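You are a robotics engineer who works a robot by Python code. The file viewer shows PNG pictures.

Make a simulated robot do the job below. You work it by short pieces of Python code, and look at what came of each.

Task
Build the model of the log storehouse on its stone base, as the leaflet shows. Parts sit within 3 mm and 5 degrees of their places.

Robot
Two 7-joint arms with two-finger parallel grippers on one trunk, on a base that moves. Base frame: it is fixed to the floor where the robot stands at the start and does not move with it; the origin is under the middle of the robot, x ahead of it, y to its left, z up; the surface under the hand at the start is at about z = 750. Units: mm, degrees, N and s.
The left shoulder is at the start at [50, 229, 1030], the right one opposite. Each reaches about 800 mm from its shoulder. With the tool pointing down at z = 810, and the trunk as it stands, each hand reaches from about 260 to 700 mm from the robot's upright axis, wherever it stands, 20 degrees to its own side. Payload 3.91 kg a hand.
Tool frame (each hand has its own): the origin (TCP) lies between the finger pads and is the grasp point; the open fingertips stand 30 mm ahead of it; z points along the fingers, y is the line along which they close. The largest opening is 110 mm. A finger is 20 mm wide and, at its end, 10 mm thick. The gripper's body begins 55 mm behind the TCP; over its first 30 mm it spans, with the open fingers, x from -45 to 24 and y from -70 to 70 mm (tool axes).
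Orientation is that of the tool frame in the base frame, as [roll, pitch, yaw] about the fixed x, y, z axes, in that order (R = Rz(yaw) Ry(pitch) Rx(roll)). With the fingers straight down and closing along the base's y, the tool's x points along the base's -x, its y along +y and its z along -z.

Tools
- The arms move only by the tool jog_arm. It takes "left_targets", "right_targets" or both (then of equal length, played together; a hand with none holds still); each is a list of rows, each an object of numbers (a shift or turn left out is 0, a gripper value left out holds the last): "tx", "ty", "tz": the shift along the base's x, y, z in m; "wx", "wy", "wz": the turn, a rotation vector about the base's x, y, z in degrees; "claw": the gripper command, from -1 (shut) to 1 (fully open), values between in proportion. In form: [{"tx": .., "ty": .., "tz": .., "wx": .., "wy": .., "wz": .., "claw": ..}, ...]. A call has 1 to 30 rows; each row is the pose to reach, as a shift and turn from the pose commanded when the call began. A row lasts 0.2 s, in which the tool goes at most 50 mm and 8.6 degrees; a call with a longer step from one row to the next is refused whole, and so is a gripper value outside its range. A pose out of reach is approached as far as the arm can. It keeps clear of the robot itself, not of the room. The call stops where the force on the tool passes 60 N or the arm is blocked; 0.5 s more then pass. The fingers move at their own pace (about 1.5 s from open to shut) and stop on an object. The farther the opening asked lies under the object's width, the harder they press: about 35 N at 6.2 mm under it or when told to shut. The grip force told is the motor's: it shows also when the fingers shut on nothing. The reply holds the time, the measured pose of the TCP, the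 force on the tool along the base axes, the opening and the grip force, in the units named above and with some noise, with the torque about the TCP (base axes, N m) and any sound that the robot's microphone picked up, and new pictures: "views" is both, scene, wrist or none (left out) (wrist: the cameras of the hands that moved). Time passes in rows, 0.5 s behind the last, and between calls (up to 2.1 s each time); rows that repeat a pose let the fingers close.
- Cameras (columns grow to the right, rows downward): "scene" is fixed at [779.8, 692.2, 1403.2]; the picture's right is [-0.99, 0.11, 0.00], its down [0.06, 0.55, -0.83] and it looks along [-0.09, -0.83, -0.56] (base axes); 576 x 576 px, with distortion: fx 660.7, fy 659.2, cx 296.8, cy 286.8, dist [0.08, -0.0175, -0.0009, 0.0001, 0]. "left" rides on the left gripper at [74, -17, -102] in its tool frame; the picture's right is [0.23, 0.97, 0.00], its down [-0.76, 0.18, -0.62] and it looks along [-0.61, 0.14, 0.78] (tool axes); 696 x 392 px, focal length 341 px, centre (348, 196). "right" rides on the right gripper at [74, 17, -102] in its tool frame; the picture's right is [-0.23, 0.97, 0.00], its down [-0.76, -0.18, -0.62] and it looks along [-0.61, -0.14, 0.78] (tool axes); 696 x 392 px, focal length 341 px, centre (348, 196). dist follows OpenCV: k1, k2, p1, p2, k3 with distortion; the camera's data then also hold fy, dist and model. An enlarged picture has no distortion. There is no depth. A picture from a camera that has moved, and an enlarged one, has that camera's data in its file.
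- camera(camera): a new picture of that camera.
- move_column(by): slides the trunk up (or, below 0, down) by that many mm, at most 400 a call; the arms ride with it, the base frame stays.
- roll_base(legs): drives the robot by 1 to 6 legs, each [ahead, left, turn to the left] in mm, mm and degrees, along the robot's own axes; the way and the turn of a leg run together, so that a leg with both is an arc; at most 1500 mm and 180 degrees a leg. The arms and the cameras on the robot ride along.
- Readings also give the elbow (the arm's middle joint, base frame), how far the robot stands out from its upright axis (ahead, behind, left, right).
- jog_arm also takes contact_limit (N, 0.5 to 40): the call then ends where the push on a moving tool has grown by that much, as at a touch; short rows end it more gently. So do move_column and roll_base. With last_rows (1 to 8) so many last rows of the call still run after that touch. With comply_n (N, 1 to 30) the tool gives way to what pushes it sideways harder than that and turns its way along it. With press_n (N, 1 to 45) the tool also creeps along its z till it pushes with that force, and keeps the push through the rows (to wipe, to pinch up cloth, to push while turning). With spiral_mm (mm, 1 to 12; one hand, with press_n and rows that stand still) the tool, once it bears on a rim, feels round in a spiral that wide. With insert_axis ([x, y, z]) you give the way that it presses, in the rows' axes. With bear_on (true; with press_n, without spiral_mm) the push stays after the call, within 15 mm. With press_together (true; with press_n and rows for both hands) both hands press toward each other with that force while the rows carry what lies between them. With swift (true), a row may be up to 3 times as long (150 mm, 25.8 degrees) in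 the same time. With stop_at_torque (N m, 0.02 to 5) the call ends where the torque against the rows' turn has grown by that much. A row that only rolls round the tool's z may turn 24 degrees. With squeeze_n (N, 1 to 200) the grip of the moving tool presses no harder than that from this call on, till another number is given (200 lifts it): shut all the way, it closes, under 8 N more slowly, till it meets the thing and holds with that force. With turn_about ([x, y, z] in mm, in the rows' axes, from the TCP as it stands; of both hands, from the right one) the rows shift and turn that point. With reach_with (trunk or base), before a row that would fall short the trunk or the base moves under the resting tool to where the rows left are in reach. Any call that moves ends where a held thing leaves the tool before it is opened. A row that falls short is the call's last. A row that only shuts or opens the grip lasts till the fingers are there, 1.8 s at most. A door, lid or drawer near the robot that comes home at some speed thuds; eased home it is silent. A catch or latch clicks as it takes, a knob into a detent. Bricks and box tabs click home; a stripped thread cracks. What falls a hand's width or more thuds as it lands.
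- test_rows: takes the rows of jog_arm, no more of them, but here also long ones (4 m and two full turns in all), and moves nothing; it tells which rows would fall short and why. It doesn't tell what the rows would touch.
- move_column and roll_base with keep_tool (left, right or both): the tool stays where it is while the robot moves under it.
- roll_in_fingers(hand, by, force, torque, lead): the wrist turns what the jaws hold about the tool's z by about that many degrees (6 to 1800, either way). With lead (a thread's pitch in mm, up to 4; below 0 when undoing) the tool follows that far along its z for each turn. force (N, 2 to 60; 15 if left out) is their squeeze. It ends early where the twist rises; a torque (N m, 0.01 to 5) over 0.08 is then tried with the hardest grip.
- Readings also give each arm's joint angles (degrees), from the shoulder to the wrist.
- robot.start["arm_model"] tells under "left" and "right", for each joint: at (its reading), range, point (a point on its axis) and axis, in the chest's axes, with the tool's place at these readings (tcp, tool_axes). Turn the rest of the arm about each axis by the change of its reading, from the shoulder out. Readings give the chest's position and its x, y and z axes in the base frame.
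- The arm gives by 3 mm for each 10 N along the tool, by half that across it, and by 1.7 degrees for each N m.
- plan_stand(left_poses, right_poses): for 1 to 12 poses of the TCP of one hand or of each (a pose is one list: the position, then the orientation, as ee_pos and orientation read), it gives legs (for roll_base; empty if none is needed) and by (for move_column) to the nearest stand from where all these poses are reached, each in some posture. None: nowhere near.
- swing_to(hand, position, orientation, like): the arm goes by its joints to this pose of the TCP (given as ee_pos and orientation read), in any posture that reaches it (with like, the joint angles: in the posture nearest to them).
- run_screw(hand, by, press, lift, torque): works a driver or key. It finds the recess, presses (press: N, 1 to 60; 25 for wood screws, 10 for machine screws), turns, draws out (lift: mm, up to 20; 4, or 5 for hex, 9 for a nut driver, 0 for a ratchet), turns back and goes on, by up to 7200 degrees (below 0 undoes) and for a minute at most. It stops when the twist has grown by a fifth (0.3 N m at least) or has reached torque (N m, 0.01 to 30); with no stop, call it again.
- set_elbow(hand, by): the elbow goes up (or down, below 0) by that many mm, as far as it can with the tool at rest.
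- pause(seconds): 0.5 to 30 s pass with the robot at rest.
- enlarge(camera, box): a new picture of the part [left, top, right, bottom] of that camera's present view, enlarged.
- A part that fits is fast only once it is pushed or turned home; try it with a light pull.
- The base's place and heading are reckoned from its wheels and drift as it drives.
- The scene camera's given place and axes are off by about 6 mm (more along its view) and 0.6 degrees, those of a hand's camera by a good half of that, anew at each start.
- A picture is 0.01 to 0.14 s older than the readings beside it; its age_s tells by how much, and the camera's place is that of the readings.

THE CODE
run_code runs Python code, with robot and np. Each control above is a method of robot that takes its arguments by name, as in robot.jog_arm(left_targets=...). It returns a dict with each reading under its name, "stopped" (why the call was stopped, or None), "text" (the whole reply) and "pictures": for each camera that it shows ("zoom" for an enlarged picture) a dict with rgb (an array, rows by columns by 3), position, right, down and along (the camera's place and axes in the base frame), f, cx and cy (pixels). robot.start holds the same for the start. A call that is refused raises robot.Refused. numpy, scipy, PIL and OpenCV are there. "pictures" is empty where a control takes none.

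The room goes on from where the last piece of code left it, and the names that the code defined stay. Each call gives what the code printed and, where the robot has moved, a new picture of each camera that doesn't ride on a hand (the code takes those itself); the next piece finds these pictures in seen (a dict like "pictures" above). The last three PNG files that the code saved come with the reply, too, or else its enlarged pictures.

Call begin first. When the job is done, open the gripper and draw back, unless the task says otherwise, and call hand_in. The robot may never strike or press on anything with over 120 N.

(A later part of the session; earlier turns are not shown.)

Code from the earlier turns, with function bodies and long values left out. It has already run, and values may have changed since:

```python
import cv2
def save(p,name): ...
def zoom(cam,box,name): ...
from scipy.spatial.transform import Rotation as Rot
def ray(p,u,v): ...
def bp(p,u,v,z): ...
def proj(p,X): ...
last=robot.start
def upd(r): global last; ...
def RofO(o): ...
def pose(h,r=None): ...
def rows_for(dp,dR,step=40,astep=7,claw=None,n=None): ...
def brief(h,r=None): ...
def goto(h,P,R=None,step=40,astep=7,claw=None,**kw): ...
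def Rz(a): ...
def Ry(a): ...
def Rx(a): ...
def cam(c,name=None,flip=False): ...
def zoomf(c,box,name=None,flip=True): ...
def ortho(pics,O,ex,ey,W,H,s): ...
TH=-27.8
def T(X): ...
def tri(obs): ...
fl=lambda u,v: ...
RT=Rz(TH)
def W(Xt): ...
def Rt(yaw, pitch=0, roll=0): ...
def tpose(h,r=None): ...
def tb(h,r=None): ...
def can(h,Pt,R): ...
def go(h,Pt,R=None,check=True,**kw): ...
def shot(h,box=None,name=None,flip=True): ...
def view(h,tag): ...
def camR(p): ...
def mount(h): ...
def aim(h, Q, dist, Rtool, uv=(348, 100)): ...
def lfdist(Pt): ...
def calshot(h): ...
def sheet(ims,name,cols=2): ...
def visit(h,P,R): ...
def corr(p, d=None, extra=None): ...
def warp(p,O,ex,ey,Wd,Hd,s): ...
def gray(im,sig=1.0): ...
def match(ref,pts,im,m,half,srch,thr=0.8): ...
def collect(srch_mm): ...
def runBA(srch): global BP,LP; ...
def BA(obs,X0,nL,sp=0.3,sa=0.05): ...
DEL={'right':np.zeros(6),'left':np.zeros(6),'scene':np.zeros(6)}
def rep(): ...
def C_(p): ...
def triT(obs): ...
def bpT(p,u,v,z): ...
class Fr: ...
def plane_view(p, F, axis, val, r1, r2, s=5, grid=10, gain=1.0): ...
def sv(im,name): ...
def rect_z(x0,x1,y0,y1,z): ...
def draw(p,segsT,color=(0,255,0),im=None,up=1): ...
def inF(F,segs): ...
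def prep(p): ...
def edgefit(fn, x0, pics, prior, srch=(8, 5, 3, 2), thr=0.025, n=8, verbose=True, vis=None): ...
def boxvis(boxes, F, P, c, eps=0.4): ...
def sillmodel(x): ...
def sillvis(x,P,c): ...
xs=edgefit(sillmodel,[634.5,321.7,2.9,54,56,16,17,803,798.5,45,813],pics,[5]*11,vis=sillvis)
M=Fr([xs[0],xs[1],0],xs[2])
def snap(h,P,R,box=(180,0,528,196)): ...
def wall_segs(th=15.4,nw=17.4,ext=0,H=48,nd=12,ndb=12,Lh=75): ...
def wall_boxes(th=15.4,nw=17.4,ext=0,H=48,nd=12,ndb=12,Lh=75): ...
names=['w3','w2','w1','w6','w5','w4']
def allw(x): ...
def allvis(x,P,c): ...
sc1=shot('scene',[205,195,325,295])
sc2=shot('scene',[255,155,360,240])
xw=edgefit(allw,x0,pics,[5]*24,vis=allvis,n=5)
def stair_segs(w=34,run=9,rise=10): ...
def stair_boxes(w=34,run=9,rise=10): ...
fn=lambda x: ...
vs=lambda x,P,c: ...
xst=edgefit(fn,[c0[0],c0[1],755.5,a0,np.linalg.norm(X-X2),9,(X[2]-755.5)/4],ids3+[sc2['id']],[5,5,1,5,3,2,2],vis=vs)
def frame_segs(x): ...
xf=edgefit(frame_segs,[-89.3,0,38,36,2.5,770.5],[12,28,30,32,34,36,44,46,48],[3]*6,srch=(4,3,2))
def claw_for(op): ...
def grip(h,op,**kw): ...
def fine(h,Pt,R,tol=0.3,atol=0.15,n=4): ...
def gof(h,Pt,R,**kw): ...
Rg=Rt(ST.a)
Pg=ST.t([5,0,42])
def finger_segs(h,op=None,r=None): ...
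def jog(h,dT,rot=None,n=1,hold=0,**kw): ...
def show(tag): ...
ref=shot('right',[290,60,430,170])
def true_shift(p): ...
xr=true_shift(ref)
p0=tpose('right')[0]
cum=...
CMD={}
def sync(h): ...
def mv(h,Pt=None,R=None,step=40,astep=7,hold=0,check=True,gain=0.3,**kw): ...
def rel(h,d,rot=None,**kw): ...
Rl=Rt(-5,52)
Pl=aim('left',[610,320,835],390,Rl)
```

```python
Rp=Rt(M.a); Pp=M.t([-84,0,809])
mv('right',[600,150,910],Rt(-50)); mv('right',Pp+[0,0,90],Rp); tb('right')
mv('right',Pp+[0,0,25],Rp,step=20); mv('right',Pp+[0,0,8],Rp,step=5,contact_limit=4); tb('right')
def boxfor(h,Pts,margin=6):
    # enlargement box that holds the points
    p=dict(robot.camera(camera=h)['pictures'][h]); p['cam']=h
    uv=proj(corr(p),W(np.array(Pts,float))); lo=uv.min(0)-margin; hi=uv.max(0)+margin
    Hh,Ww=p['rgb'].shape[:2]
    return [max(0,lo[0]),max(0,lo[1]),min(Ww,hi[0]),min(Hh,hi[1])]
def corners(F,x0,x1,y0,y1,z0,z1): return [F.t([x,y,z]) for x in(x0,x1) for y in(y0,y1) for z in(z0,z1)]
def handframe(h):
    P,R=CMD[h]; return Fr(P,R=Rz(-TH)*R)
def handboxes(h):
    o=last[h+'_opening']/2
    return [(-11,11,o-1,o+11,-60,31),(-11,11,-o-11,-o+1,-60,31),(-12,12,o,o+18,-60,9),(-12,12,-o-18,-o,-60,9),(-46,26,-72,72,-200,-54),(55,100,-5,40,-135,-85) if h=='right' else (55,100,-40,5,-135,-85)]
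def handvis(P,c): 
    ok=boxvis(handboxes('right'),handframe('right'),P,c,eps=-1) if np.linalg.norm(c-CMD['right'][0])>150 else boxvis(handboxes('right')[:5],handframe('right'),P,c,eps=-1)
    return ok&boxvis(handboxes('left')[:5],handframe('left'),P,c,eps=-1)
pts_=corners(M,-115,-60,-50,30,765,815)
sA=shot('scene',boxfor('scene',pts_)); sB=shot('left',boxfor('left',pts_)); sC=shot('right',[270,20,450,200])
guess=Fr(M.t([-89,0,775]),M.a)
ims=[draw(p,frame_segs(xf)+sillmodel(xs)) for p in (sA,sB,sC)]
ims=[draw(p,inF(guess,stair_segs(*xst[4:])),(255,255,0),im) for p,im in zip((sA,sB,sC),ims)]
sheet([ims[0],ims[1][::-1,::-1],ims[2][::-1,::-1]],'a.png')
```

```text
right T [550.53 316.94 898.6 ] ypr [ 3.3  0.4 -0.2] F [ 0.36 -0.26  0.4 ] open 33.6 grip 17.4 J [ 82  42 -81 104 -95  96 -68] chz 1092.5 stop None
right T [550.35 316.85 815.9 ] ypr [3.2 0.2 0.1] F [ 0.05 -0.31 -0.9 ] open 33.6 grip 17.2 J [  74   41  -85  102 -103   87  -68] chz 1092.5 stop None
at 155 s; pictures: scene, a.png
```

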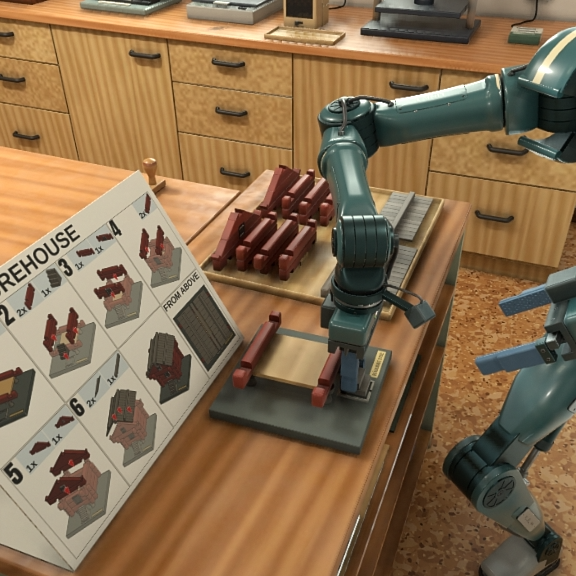

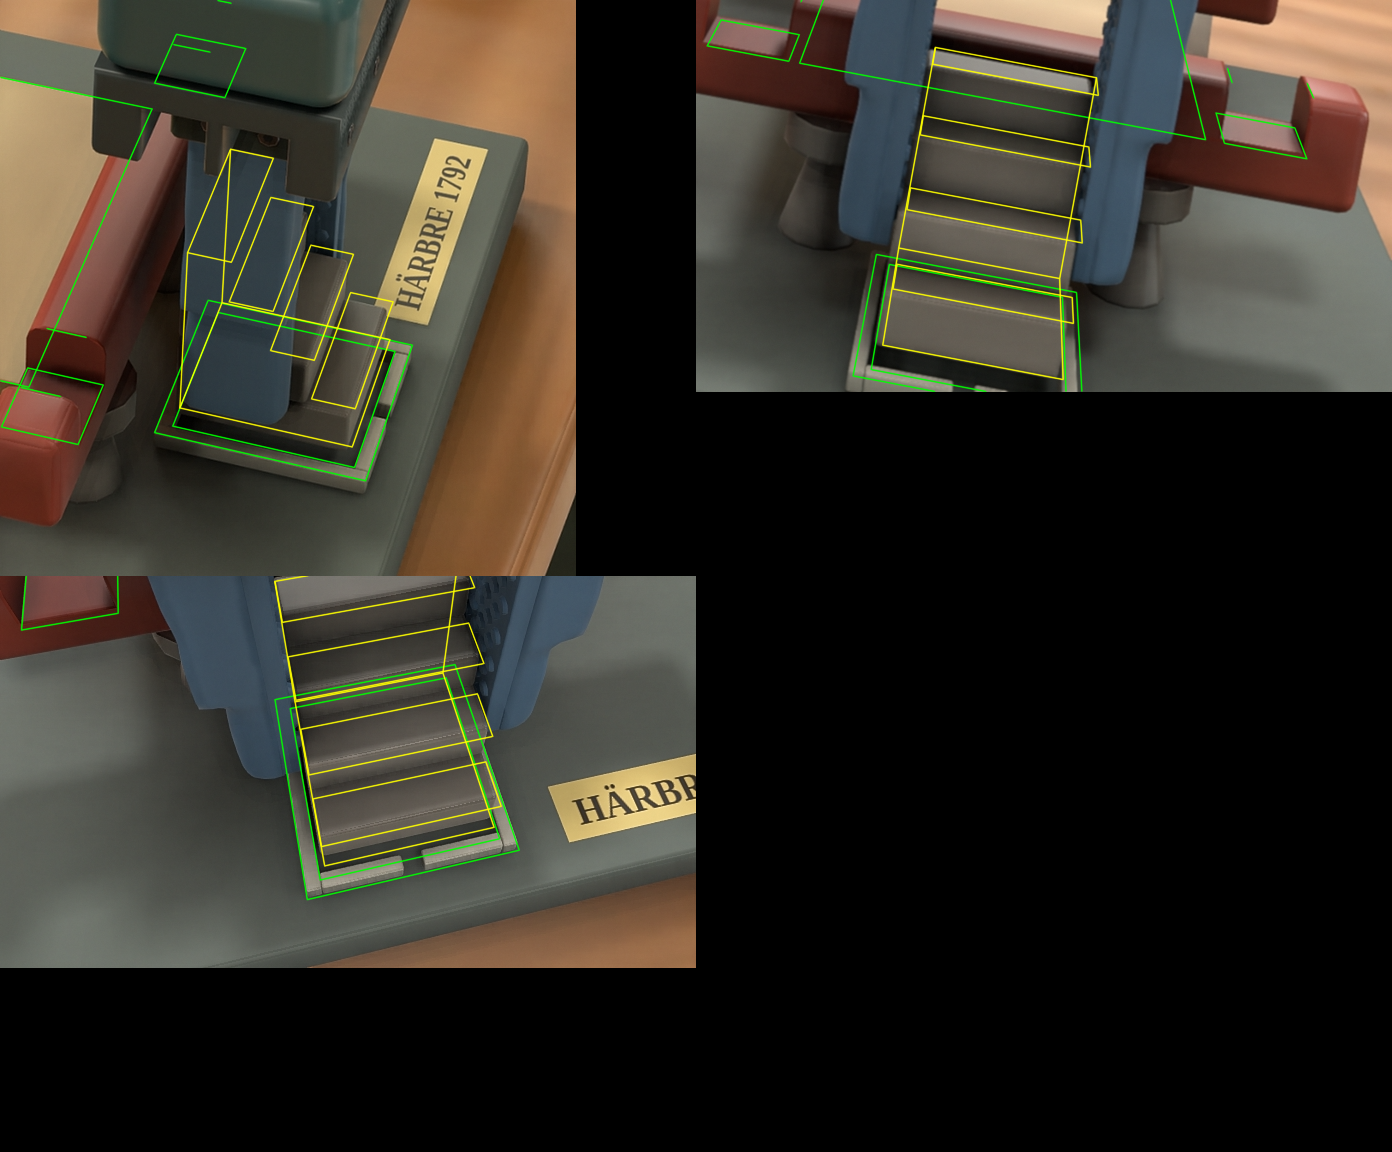

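```python
lab=lambda x: inF(M,rect_z(x[0],x[1],x[2],x[3],x[4]))
print(M.inv([523.5,284,767]),M.inv([539,224.3,767]))
xl=edgefit(lab,[-112,-100,-92,-31.6,767.3],[26,28,30,32,34,36],[3]*5,srch=(6,4,2))
STATIC=frame_segs(xf)+sillmodel(xs)+lab(xl)
SILLB=[]
for sx in(-1,1):
    a,b=sx*55-7.7,sx*55+7.7
    SILLB+=[(a,b,-75,75,793,805),(a,b,-46.3,46.3,793,816),(a,b,63.7,75,793,816),(a,b,-75,-63.7,793,816)]
OCC=[(M,SILLB+[(-47,47,-45,45,794,798.8)])]
def visall(P,c,extra=()):
    ok=handvis(P,c)
    for F,b in list(OCC)+list(extra): ok&=boxvis(b,F,P,c)
    return ok
def tie(p,extra=(),static=None,srch=(10,6,3,2),verbose=True):
    # shift the camera so that the fixed edges fit
    static=STATIC if static is None else static
    p.pop('extra',None); S_=np.array(static,float)
    c0=M.t([0,0,800])
    def tf(x,P): return c0+x[:3]+Rot.from_rotvec(np.radians(x[3:])).apply(P-c0)
    f=lambda x: tf(x,S_.reshape(-1,3)).reshape(-1,2,3)
    pr=[.5,.5,.5,.05,.05,.05] if p['cam']=='scene' else [1,1,1,.15,.15,.15]
    x=edgefit(f,np.zeros(6),[p],pr,srch=srch,vis=lambda x,P,c:visall(P-x[:3],c,extra),verbose=verbose)
    # express as a camera change
    q=corr(p); Rw=RT*Rot.from_rotvec(np.radians(x[3:]))*RT.inv()
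    pos=W(c0)+Rw.inv().apply(q['position']-W(c0+x[:3])); Rn=Rw.inv()*Rot.from_matrix(camR(q))
    R0=Rot.from_matrix(camR(p))
    d=np.r_[R0.inv().apply(pos-p['position']),(R0.inv()*Rn).as_rotvec(degrees=True)]
    p['extra']=d-DEL[p['cam']]
    return x
def partframe(F,x): return Fr(F.t(x[:3]),R=F.R*Rot.from_euler('zyx',[x[3],x[5],x[4]],degrees=True))
def fitpart(F,segs,boxes,pics,x0=None,prior=(3,3,3,1.5,0.7,0.7),srch=(10,6,4,2),verbose=True):
    f=lambda x: inF(partframe(F,x),segs)
    return edgefit(f,np.zeros(6) if x0 is None else x0,pics,prior,srch=srch,vis=lambda x,P,c:visall(P,c,[(partframe(F,x),boxes)]),verbose=verbose)
sb=stair_boxes(*xst[4:]); ss=stair_segs(*xst[4:])
for p in (sA,sB,sC): tie(p,[(guess,sb)])
x=fitpart(guess,ss,sb,[sA,sB,sC])
def overlay(pics,F,segs,boxes,name,up=1,static=None):
    ims=[]
    for p in pics:
        q=C_(p); c=T(q['position']); im=cv2.resize(p['rgb'],None,fx=up,fy=up,interpolation=cv2.INTER_CUBIC)
        im=(255*(im/255.)**0.8).astype(np.uint8)
        for sg_,col in [(STATIC if static is None else static,(0,255,0)),(inF(F,segs),(255,255,0))]:
            if len(sg_)==0: continue
            S_=np.array(sg_,float); ts=np.linspace(0,1,9); P=S_[:,None,0]*(1-ts[None,:,None])+S_[:,None,1]*ts[None,:,None]
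            mid=(P[:,1:]+P[:,:-1])/2; ok=visall(mid.reshape(-1,3),c,[(F,boxes)]).reshape(-1,8)
            im=draw(p,[(P[i,j],P[i,j+1]) for i,j in zip(*np.where(ok))],col,im,up)
        ims.append(im if p['cam']=='scene' else im[::-1,::-1])
    sheet(ims,name)
overlay([sA,sB,sC],partframe(guess,x),ss,sb,'a.png')
```

```text
[-112.18  -31.7   767.  ] [-99.96 -92.16 767.  ]
fit [-112.07, -99.94, -92.19, -31.99, 767.3] n 192 med 0.02
fit [-0.06, 0.29, 0.02, -0.04, 0.0, 0.01] n 100 med 0.48
fit [-0.64, 1.02, 0.88, -0.09, 0.05, 0.0] n 99 med 0.28
fit [1.07, -0.13, 0.83, 0.08, 0.04, -0.02] n 56 med 0.25
fit [1.0, 0.63, -0.63, 0.29, -0.49, -1.06] n 225 med 0.6
at 155 s; pictures: a.png
```

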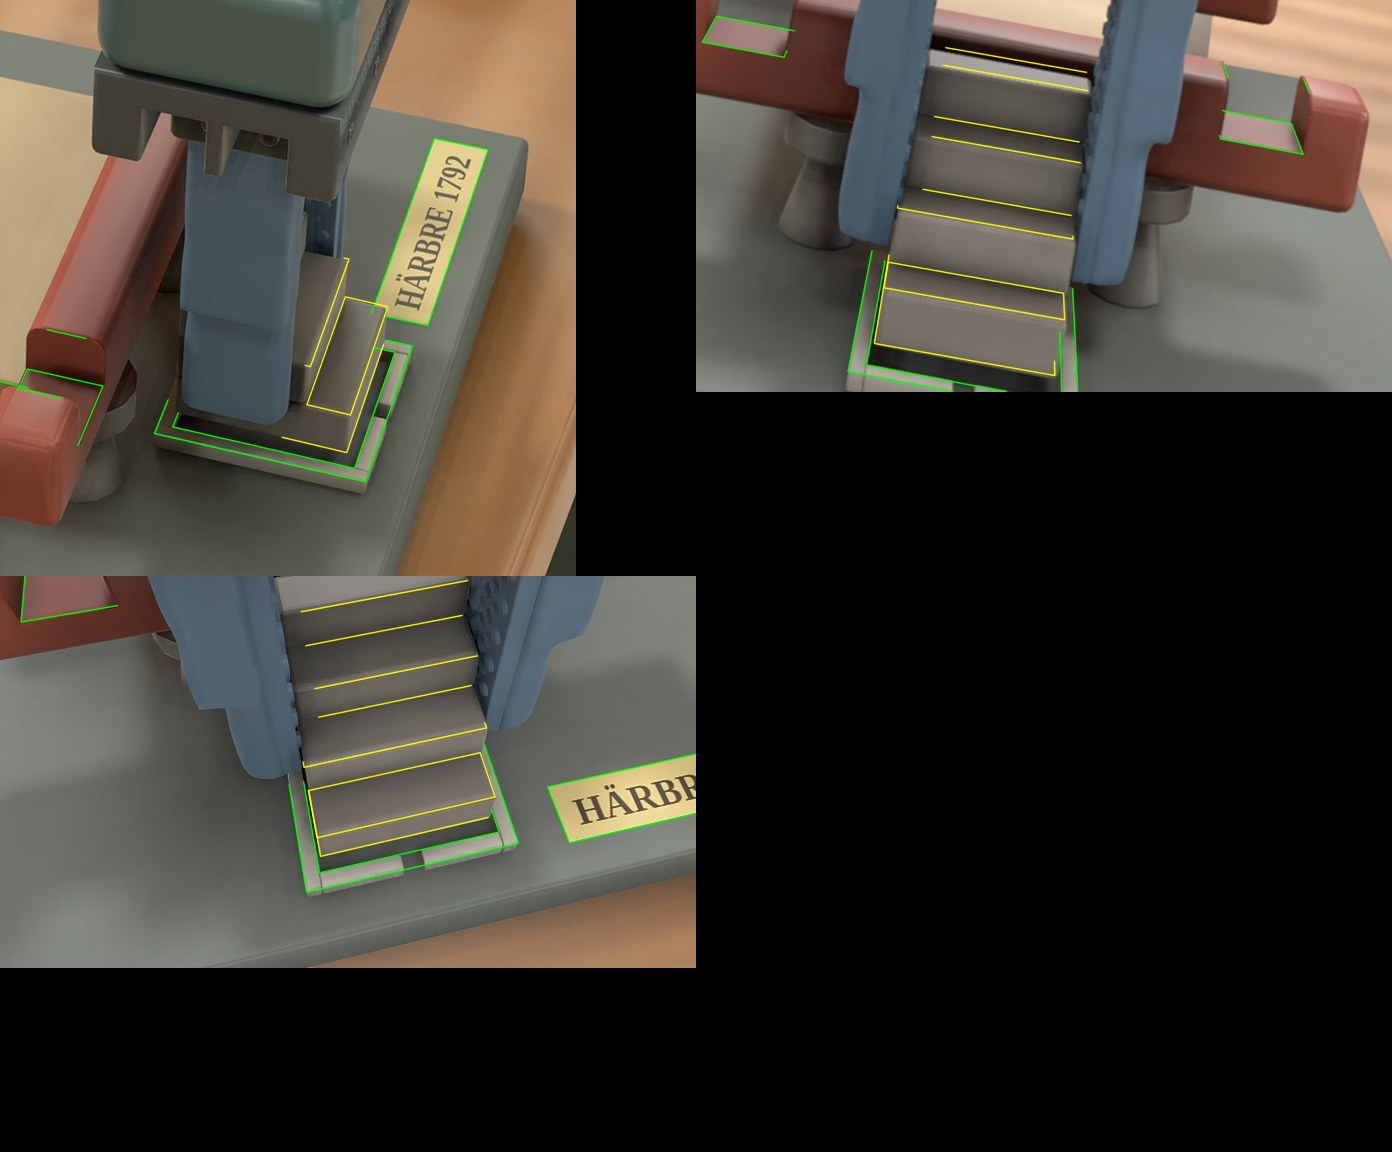

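```python
rel('right',M.R.apply([-0.8,-0.4,0]),hold=1)
z0=CMD['right'][0][2]
r=rel('right',[0,0,-10],step=1,contact_limit=3); tb('right'); print('went',z0-CMD['right'][0][2]); print(r['text'][-400:])
sA=shot('scene',boxfor('scene',pts_)); sB=shot('left',boxfor('left',corners(M,-120,-60,-50,30,760,815))); sC=shot('right',[270,20,450,200])
guess=Fr(M.t([-89,0,767]),M.a)
for p in (sA,sB,sC): tie(p,[(guess,sb)])
x=fitpart(guess,ss,sb,[sA,sB,sC])
overlay([sA,sB,sC],partframe(guess,x),ss,sb,'a.png')
```

```text
!! stopped: stopped in row 9 (right hand): the force on the tool changed by as much as was asked; the commanded pose now lies on the row's line, as far along as the tool got err [-0.1   1.16  3.63]
right T [549.16 317.8  810.3 ] ypr [3.2 0.1 0.1] F [ 0.18  0.09 -0.1 ] open 33.6 grip 17.2 J [  73   41  -85  102 -104   86  -68] chz 1092.5 stop stopped in row 9 (right hand): the force on the tool changed by as much as was asked; the commanded pose now lies on the row's line, as far along as the tool got
went 6.3700000000000045
travel left (down, up): [-313.0, 190.0]
robot x, y, heading: [156.4, -27.5, 26.4]
stands out: [509.0, 295.0, 473.0, 481.0]
chest position: [155.3, -25.2, 1092.5]
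chest axes: [[0.8957, 0.4447, 0.0], [-0.4447, 0.8957, 0.0], [0.0, 0.0, 1.0]]
stopped in row 9 (right hand): the force on the tool changed by as much as was asked; the commanded pose now lies on the row's line, as far along as the tool got
fit [-0.03, 0.42, 0.19, -0.04, 0.03, -0.04] n 93 med 0.31
fit [-0.7, 0.96, 0.84, -0.08, 0.02, 0.0] n 92 med 0.35
fit [-0.68, -0.77, 0.43, 0.08, 0.04, -0.04] n 53 med 0.23
fit [-0.41, 0.3, 1.25, 0.38, -0.45, -1.06] n 224 med 0.76
at 158 s; pictures: scene, a.png
```

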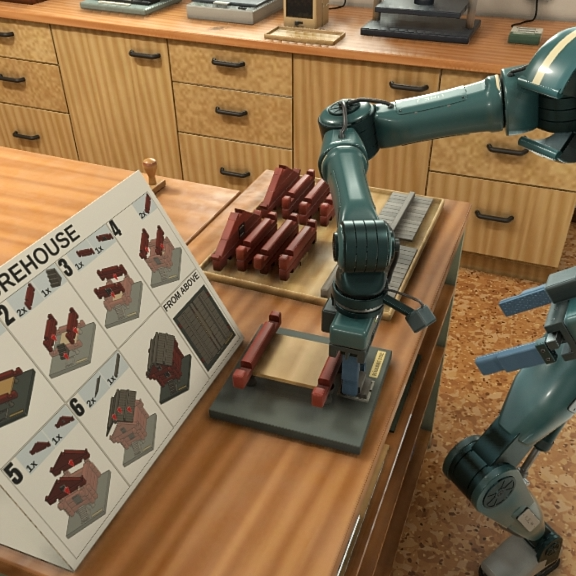

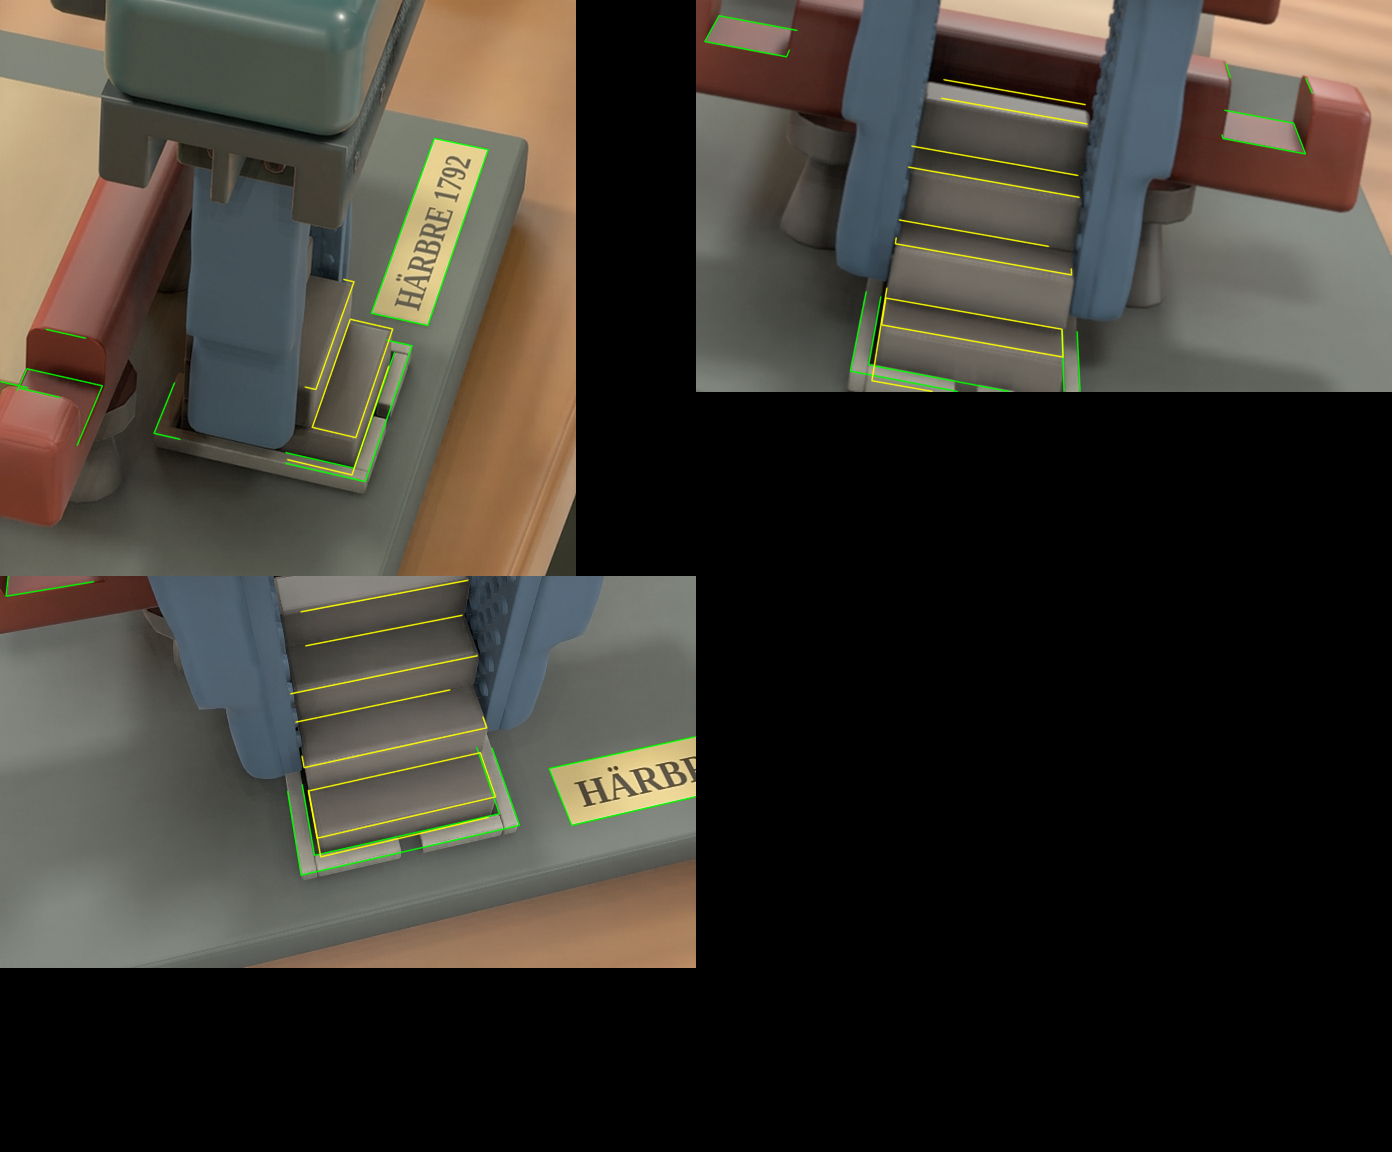

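```python
rel('right',[0,0,-0.8],hold=2); tb('right')
grip('right',48); upd(robot.pause(seconds=0.5)); tb('right')
rel('right',[0,0,45],step=10); rel('right',[0,0,60]); tb('right')
sA=shot('scene',boxfor('scene',pts_)); sB=shot('left',boxfor('left',corners(M,-130,-60,-50,30,750,815))); sC=shot('right',[270,0,450,150])
for p in (sA,sB,sC): tie(p,[(guess,sb)])
x=fitpart(guess,ss,sb,[sA,sB,sC])
overlay([sA,sB,sC],partframe(guess,x),ss,sb,'a.png')
OCC.append((partframe(guess,x),sb))
```

```text
right T [549.21 317.72 810.3 ] ypr [3.2 0.1 0.1] F [ 0.28 -0.75  2.2 ] open 33.6 grip 17.5 J [  73   41  -85  102 -104   86  -68] chz 1092.6 stop None
right T [548.88 316.41 809.4 ] ypr [3.2 0.1 0.1] F [-0.48 -0.59  0.4 ] open 47.7 grip 0.0 J [  73   41  -85  102 -104   86  -68] chz 1092.5 stop None
right T [548.82 317.17 913.3 ] ypr [3.2 0.1 0.2] F [0.17 0.32 0.4 ] open 47.7 grip 0.0 J [ 83  42 -79 104 -94  97 -67] chz 1092.5 stop None
fit [-0.06, 0.6, 0.38, -0.05, 0.02, -0.05] n 116 med 0.27
fit [-0.67, 0.98, 0.81, -0.03, 0.05, 0.03] n 105 med 0.33
fit [0.23, -0.16, 0.11, 0.05, 0.02, 0.01] n 93 med 0.16
fit [-0.41, 0.29, 0.36, 0.06, -0.08, 0.19] n 446 med 0.5
at 162 s; pictures: scene, a.png
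```

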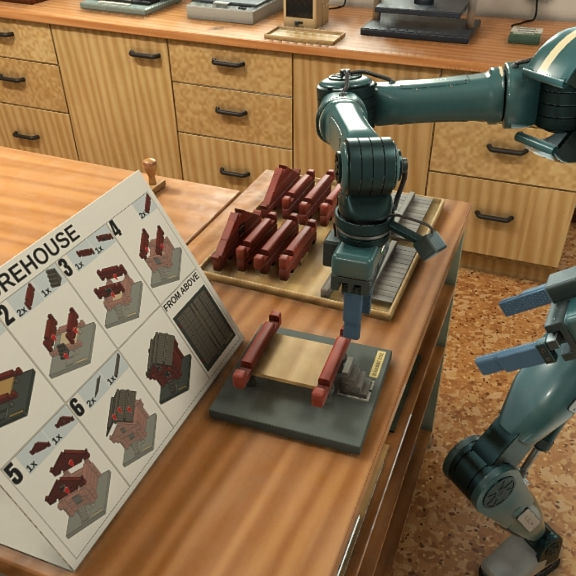

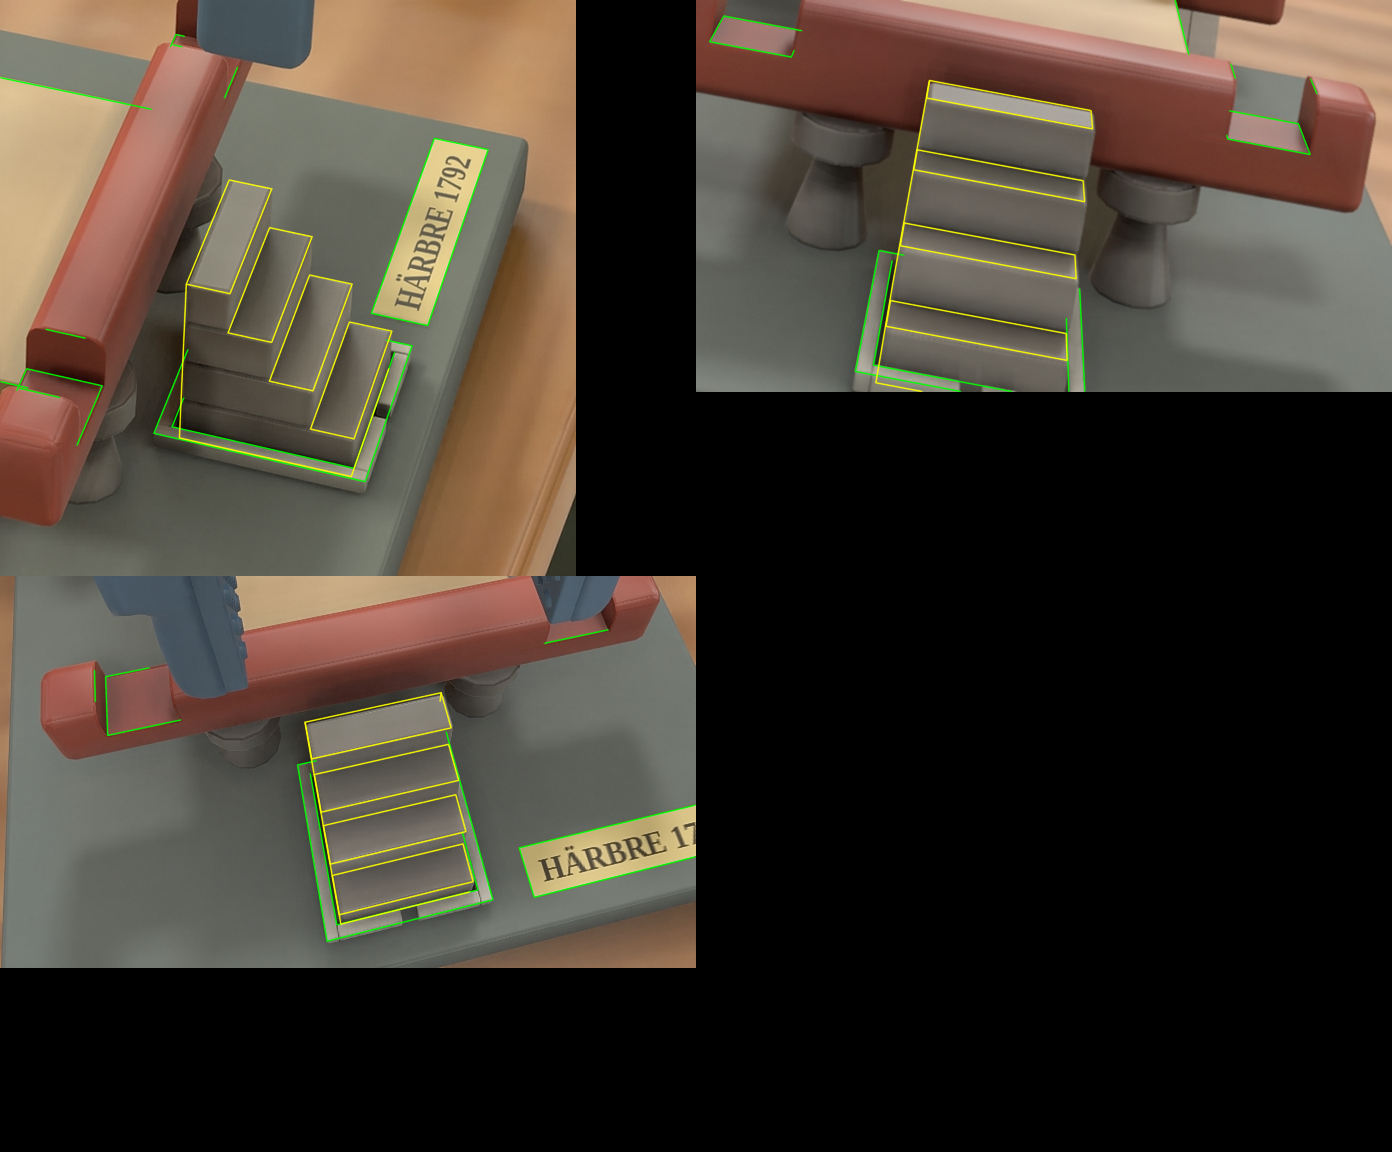

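```python
x0=xw.copy(); x0[4]=-0.5; x0[13]=-186.5; x0[21]=26.5
pics=[2,4,6,60,62,64,66,68,70,72,74,76,sc1['id'],sc2['id']]
xw=edgefit(allw,x0,pics,[5]*24,vis=allvis,n=5,srch=(6,5,4,3))
WP={n:Fr([xw[3*i],xw[3*i+1],755.6],-0.2) for i,n in enumerate(names)}
def to_tray(P,yaw=-90,z=930):
    P0=CMD['right'][0]
    if P0[2]<z-5: mv('right',[P0[0],P0[1],z])
    mv('right',[P[0],P[1],z],Rt(yaw))
def hover_wall(n,dy=0,yaw=-90):
    F=WP[n]; Pg=F.t([0,dy,46])
    to_tray(Pg,yaw+F.a); grip('right',24)
    mv('right',Pg+[0,0,42],Rt(yaw+F.a),step=25,hold=1); tb('right')
    return Pg
def check_hover(n,segs,boxes):
    F=WP[n]
    a=shot('right',[230,0,470,200]); b=shot('scene',boxfor('scene',corners(F,-30,30,-80,80,0,100)))
    x=fitpart(F,segs,boxes,[a],prior=(2,1,1,.3,.01,.01),srch=(12,8,4,3))
    G=partframe(F,x); print('part in reading coords',G.o,'hand',tpose('right')[0],'cmd',CMD['right'][0])
    ims=[draw(p,finger_segs('right'),(255,0,255),draw(p,inF(G,segs),(255,255,0))) for p in (a,b)]
    sheet([ims[0][::-1,::-1],ims[1]],'a.png'); return G
Pg=hover_wall('w3'); G=check_hover('w3',wall_segs(),wall_boxes())
```

```text
fit [749.65, 12.39, -0.07, 790.71, 2.08, -0.12, 831.78, 11.9, -0.14, 748.82, -197.81, -0.41, 789.92, -188.31, -0.42, 831.08, -198.24, -0.23, 755.59, 15.3, 17.2, 24.24, 47.79, 11.68] n 4032 med 0.96
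right T [748.68  12.07 842.7 ] ypr [-90.2  -0.1  -0.2] F [ 0.21  0.45 -0.4 ] open 24.5 grip 0.1 J [ 67  98 -79 107 -90  77 -26] chz 1088.3 stop None
fit [0.19, 0.73, 1.59, -0.22, -0.0, 0.0] n 36 med 0.55
part in reading coords [749.84  13.12 757.19] hand [748.68  12.07 842.7 ] cmd [749.36  12.3  843.33]
at 169 s; pictures: scene, a.png
```

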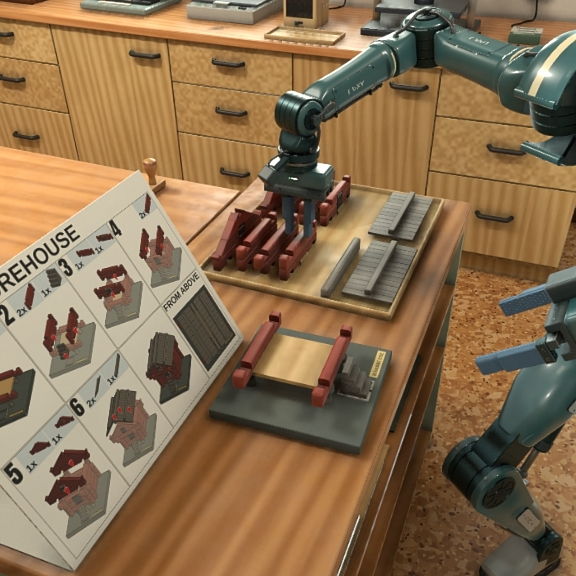

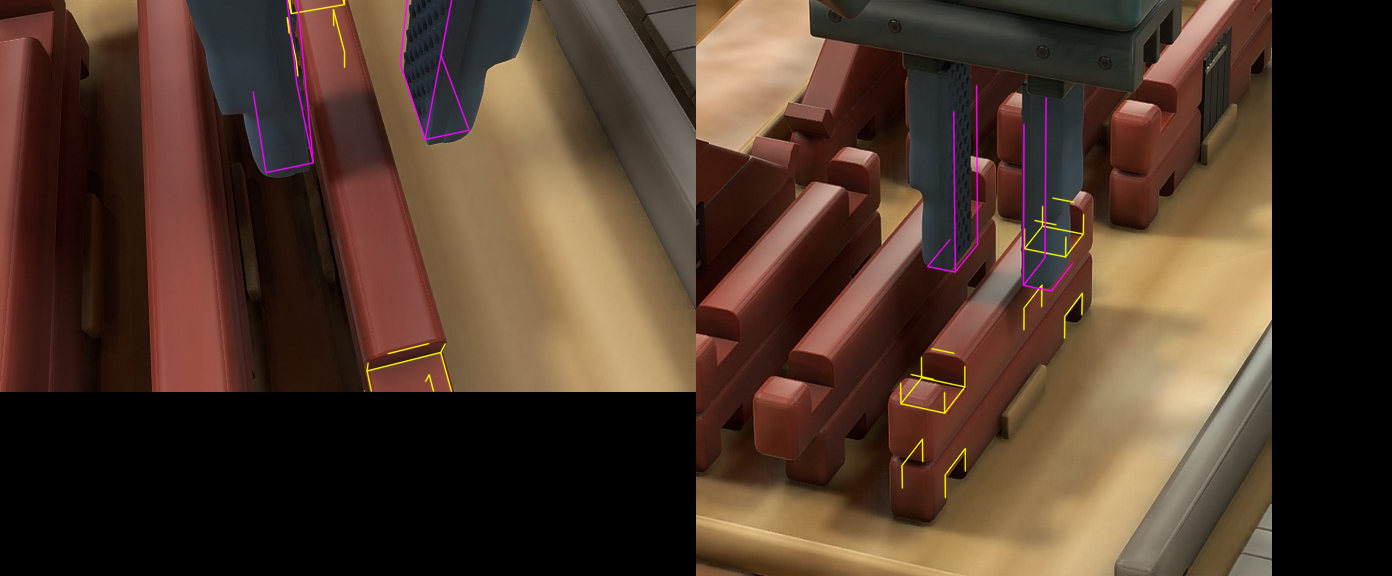

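```python
def pick(G,dz=46,dy=0,sq=30,lift=135,k=0.7):
    hand=tpose('right')[0]; tgt=G.t([0,dy,dz]); d=tgt-hand
    P=CMD['right'][0]+d
    P[2]=755.6+dz
    mv('right',[P[0],P[1],CMD['right'][0][2]],hold=1)
    r=mv('right',P,step=6,contact_limit=5); tb('right')
    if r['stopped']: return False
    grip('right',0,squeeze_n=sq); upd(robot.pause(seconds=0.6)); tb('right')
    r=rel('right',[0,0,16],step=4,contact_limit=8); tb('right')
    if r['stopped']: return False
    rel('right',[0,0,lift-16],step=25); tb('right'); return True
print(pick(G))
b=shot('scene',boxfor('scene',corners(Fr(CMD['right'][0]),-40,40,-90,90,-60,30)),'a.png')
```

```text
right T [750.47  14.25 802.  ] ypr [-90.5  -0.2  -0.2] F [-0.56 -0.86 -0.4 ] open 24.5 grip 0.0 J [ 63  96 -83 105 -93  70 -25] chz 1088.3 stop None
right T [750.38  14.21 802.  ] ypr [-90.5  -0.2  -0.2] F [ 0.76 -0.16 -0.8 ] open 15.2 grip 27.9 J [ 63  96 -83 105 -93  70 -25] chz 1088.3 stop None
right T [751.17  13.15 817.1 ] ypr [-90.5  -0.2  -0.2] F [ 0.04  0.36 -0.5 ] open 15.2 grip 27.5 J [ 64  96 -81 106 -92  73 -26] chz 1088.3 stop None
right T [751.31  12.89 936.7 ] ypr [-90.5  -0.2  -0.2] F [-0.31 -0.05 -1.1 ] open 15.2 grip 27.8 J [ 70  99 -64 108 -85  94 -26] chz 1083.9 stop None
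True
at 176 s; pictures: scene, a.png
```

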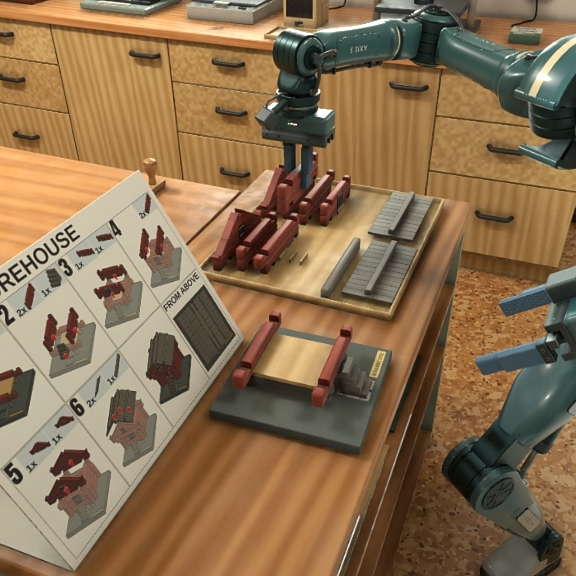

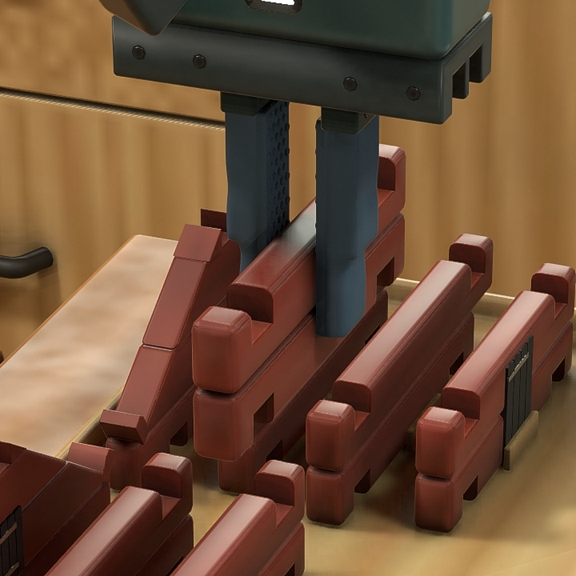

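```python
def toolR(F,yawrel):  # tool-down orientation for a part frame
    return Rt(F.a+yawrel)
def measure(Ft,segs,boxes,h,name='a.png',L=100,Hh=55,x0=None,cams=('scene','left','right'),srch=(12,8,4,2),quiet=True):
    # Ft: seated frame; h: expected height above it
    g=Fr(Ft.o+[0,0,h],R=Ft.R)
    P=corners(g,-12,12,-L+15,L-15,-h-10,Hh)+corners(M,-70,70,-65,65,800,815)
    ps=[]
    if 'scene' in cams: ps.append(shot('scene',boxfor('scene',corners(g,-25,25,-L+15,L-15,-h-10,Hh))))
    if 'left' in cams: ps.append(shot('left',boxfor('left',P,3)))
    if 'right' in cams: ps.append(shot('right',[200,0,520,180]))
    for p in ps: tie(p,[(g,boxes)],verbose=not quiet)
    x=fitpart(g,segs,boxes,ps,x0=x0,srch=srch)
    G=partframe(g,x); overlay(ps,G,segs,boxes,name)
    print('offset in model axes',M.R.inv().apply(G.o-Ft.o),'turn',M.R.inv().apply((G.R*Ft.R.inv()).as_rotvec(degrees=True)))
    return G
def correct(Ft,G,h,tilt=1.0):
    # move the hand so that the part comes to Ft raised by h
    w=(Ft.R*G.R.inv()).as_rotvec(); w[:2]*=tilt; dR=Rot.from_rotvec(w)
    P,R=CMD['right']; Pn=Ft.o+[0,0,h]+dR.apply(P-G.o)
    return Pn,RT*dR*RT.inv()*R
ws,wb=wall_segs(),wall_boxes()
Ft=Fr(M.t([0,-55,793]),M.a+90)
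Ph=Ft.o+[0,0,46]
mv('right',[680,150,935],Rt(-45)); mv('right',[Ph[0],Ph[1],930],Rt(M.a))
mv('right',Ph+[0,0,29],step=20,hold=1); tb('right')
G=measure(Ft,ws,wb,29,quiet=False)
```

```text
right T [635.64 267.42 868.  ] ypr [ 3.   0.1 -0.3] F [-0.06  0.54  0.  ] open 15.2 grip 27.9 J [  71   54  -69  102 -100   98  -83] chz 1078.1 stop None
fit [0.04, 0.43, 0.49, -0.05, -0.01, -0.06] n 159 med 0.28
fit [-0.69, 0.97, 0.94, -0.04, -0.09, 0.05] n 170 med 0.25
fit [0.82, 0.65, 0.56, -0.0, -0.01, 0.0] n 9 med 0.03
fit [0.41, -1.29, -0.94, -0.38, -0.01, 0.43] n 269 med 0.54
offset in model axes [ 1.29  0.41 28.06] turn [-0.43 -0.01 -0.38]
at 181 s; pictures: scene, a.png
```

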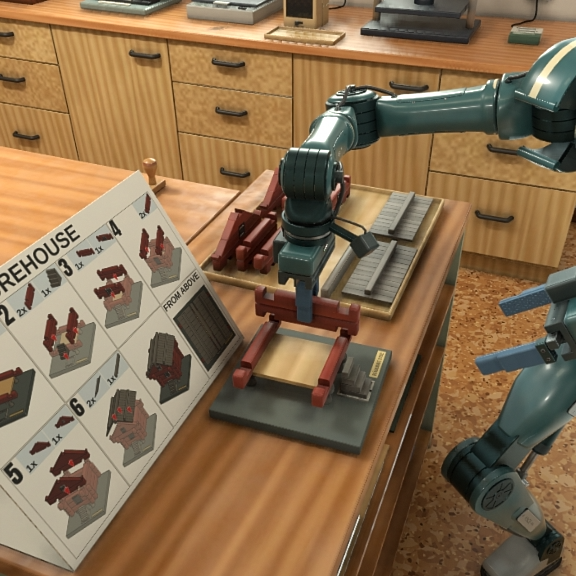

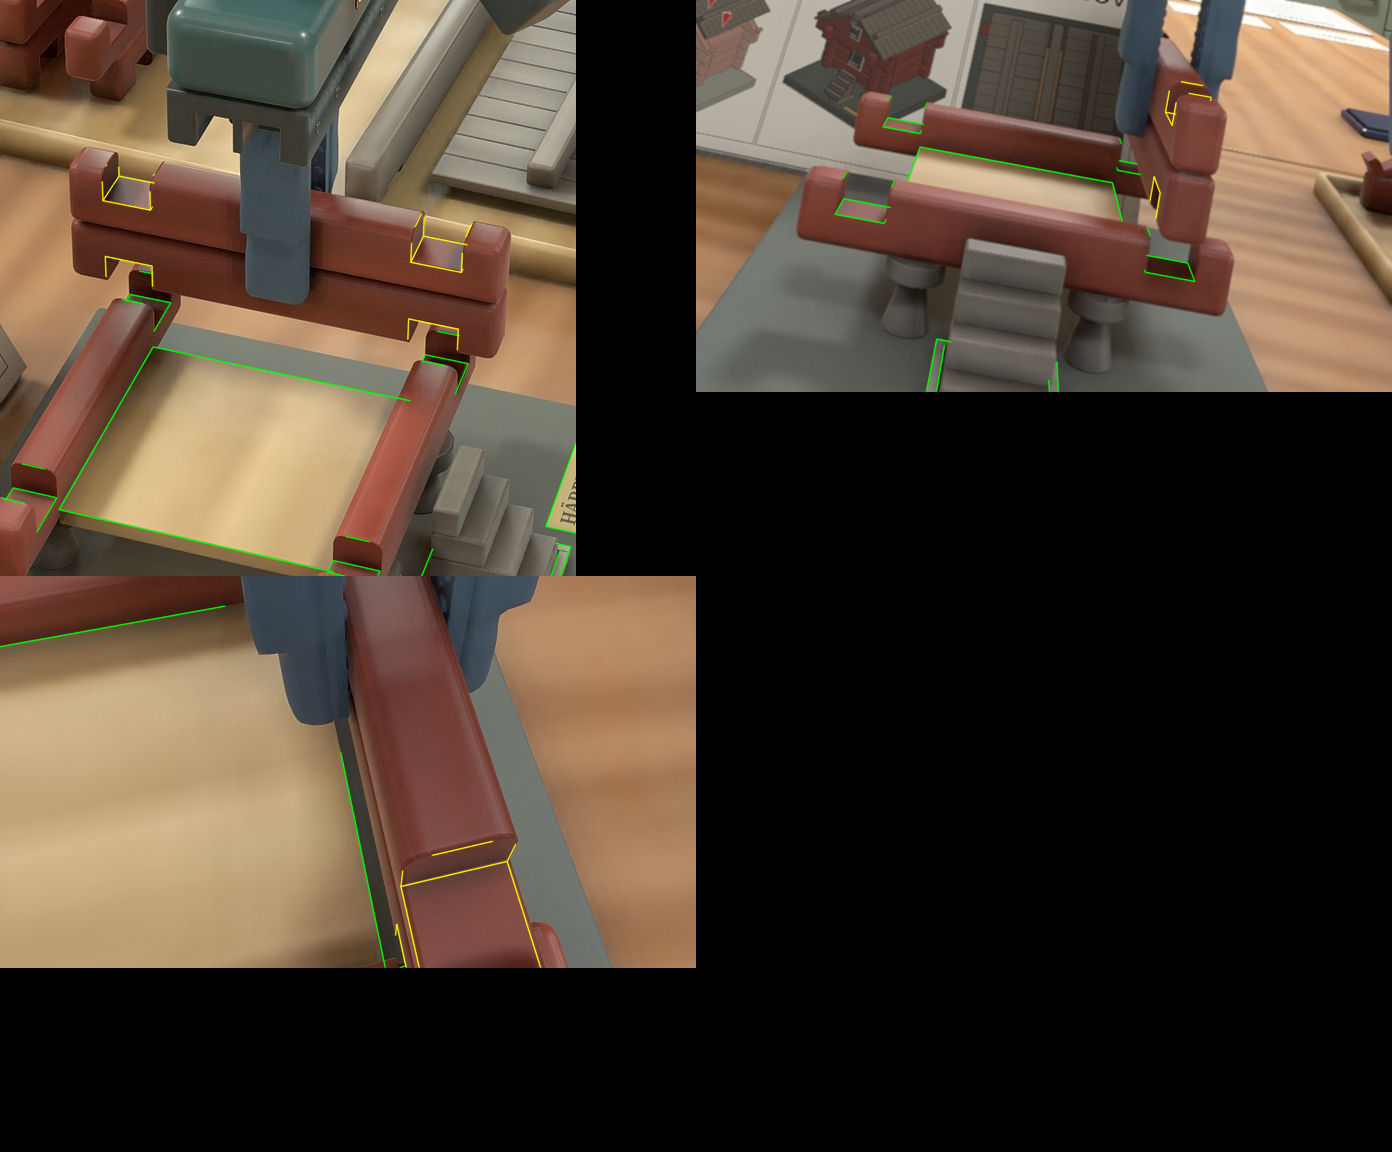

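```python
def sil_segs(ext=0,Lh=75.7,th=15.3,r=2.5):
    s=[]
    for (z0,z1,ya,yb) in [(4,20,-Lh,Lh),(28,44,-Lh+min(ext,0),Lh+max(ext,0))]:
        for y,sy in[(ya,-1),(yb,1)]:
            for sx in(-1,1): s.append((np.array([sx*(th/2-r),y-sy*r]),sx,sy,z0,z1,r))
    return s
def sil_for(sil,F,c):
    cl=F.inv(c); out=[]
    for cen,sx,sy,z0,z1,r in sil:
        d=cl[:2]-cen; d/=np.linalg.norm(d)
        for n in (np.array([-d[1],d[0]]),np.array([d[1],-d[0]])):
            if n[0]*sx>=0 and n[1]*sy>=0:
                q=cen+n*r; out.append(([q[0],q[1],z0],[q[0],q[1],z1]))
    return out
def fitpart2(F,segs,boxes,pics,sil,x0=None,prior=(3,3,3,1.5,0.7,0.7),srch=(10,6,4,2),verbose=True):
    n=8; allsegs=list(segs); own=[-1]*len(segs); cs=[T(C_(p)['position']) for p in pics]
    for k,c in enumerate(cs):
        e=sil_for(sil,F,c); allsegs+=e; own+=[k]*len(e)
    own=np.repeat(own,n)
    def vis(x,P,c):
        k=int(np.argmin([np.linalg.norm(c-c_) for c_ in cs]))
        G=partframe(F,x)
        return ((own==-1)&visall(P,c,[(G,boxes)]))|((own==k)&visall(P,c,[(G,[tuple(np.array(b)+[1,-1,1,-1,0,0]) for b in boxes])]))
    x=edgefit(lambda x: inF(partframe(F,x),allsegs),np.zeros(6) if x0 is None else x0,pics,prior,srch=srch,vis=vis,verbose=verbose,n=n)
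    return x,allsegs
def measure(Ft,segs,boxes,sil,h,name='a.png',L=100,Hh=55,x0=None,cams=('scene','left'),srch=(10,6,4,2),quiet=True):
    g=Fr(Ft.o+[0,0,h],R=Ft.R)
    P=corners(g,-12,12,-L+15,L-15,-h-10,Hh)+corners(M,-70,70,-65,65,790,815)
    ps=[]
    if 'scene' in cams: ps.append(shot('scene',boxfor('scene',corners(g,-25,25,-L+15,L-15,-h-10,Hh)+corners(M,-60,60,-60,60,800,815))))
    if 'left' in cams:
        b=np.array(boxfor('left',P,3)); hgt=b[3]-b[1]; wd=b[2]-b[0]
        if wd<hgt*696/392: e=(hgt*696/392-wd)/2; b[0]-=e; b[2]+=e
        ps.append(shot('left',np.clip(b,0,[696,392,696,392])))
    for p in ps: tie(p,[(g,boxes)],verbose=not quiet)
    x,al=fitpart2(g,segs,boxes,ps,sil,x0=x0,srch=srch)
    G=partframe(g,x); overlay(ps,G,al,boxes,name); measure.ps=ps
    print('offset in model axes',M.R.inv().apply(G.o-Ft.o),'turn',M.R.inv().apply((G.R*Ft.R.inv()).as_rotvec(degrees=True)))
    return G
ws,wb,wsil=wall_segs(15.3,17.3),wall_boxes(),sil_segs()
G=measure(Ft,ws,wb,wsil,28)
P,R=correct(Ft,G,28,0.7); mv('right',P,R,hold=1,gain=0)
rel('right',[0,0,-13],step=3,contact_limit=3,gain=0); tb('right')
G=measure(Ft,ws,wb,wsil,15,'b.png')
```

```text
fit [1.01, -1.49, 0.33, 0.27, -0.46, 0.2] n 269 med 0.53
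offset in model axes [ 1.49  1.01 28.33] turn [-0.2  -0.46  0.27]
right T [634.96 265.93 854.3 ] ypr [ 3.   0.1 -0.3] F [-0.1   0.62 -0.4 ] open 15.2 grip 27.6 J [  70   54  -70  102 -101   96  -83] chz 1078.1 stop None
fit [-0.03, -0.69, 1.01, 0.25, -0.58, 0.18] n 266 med 0.56
offset in model axes [ 0.69 -0.03 16.01] turn [-0.18 -0.58  0.25]
at 183 s; pictures: scene, a.png, b.png
```

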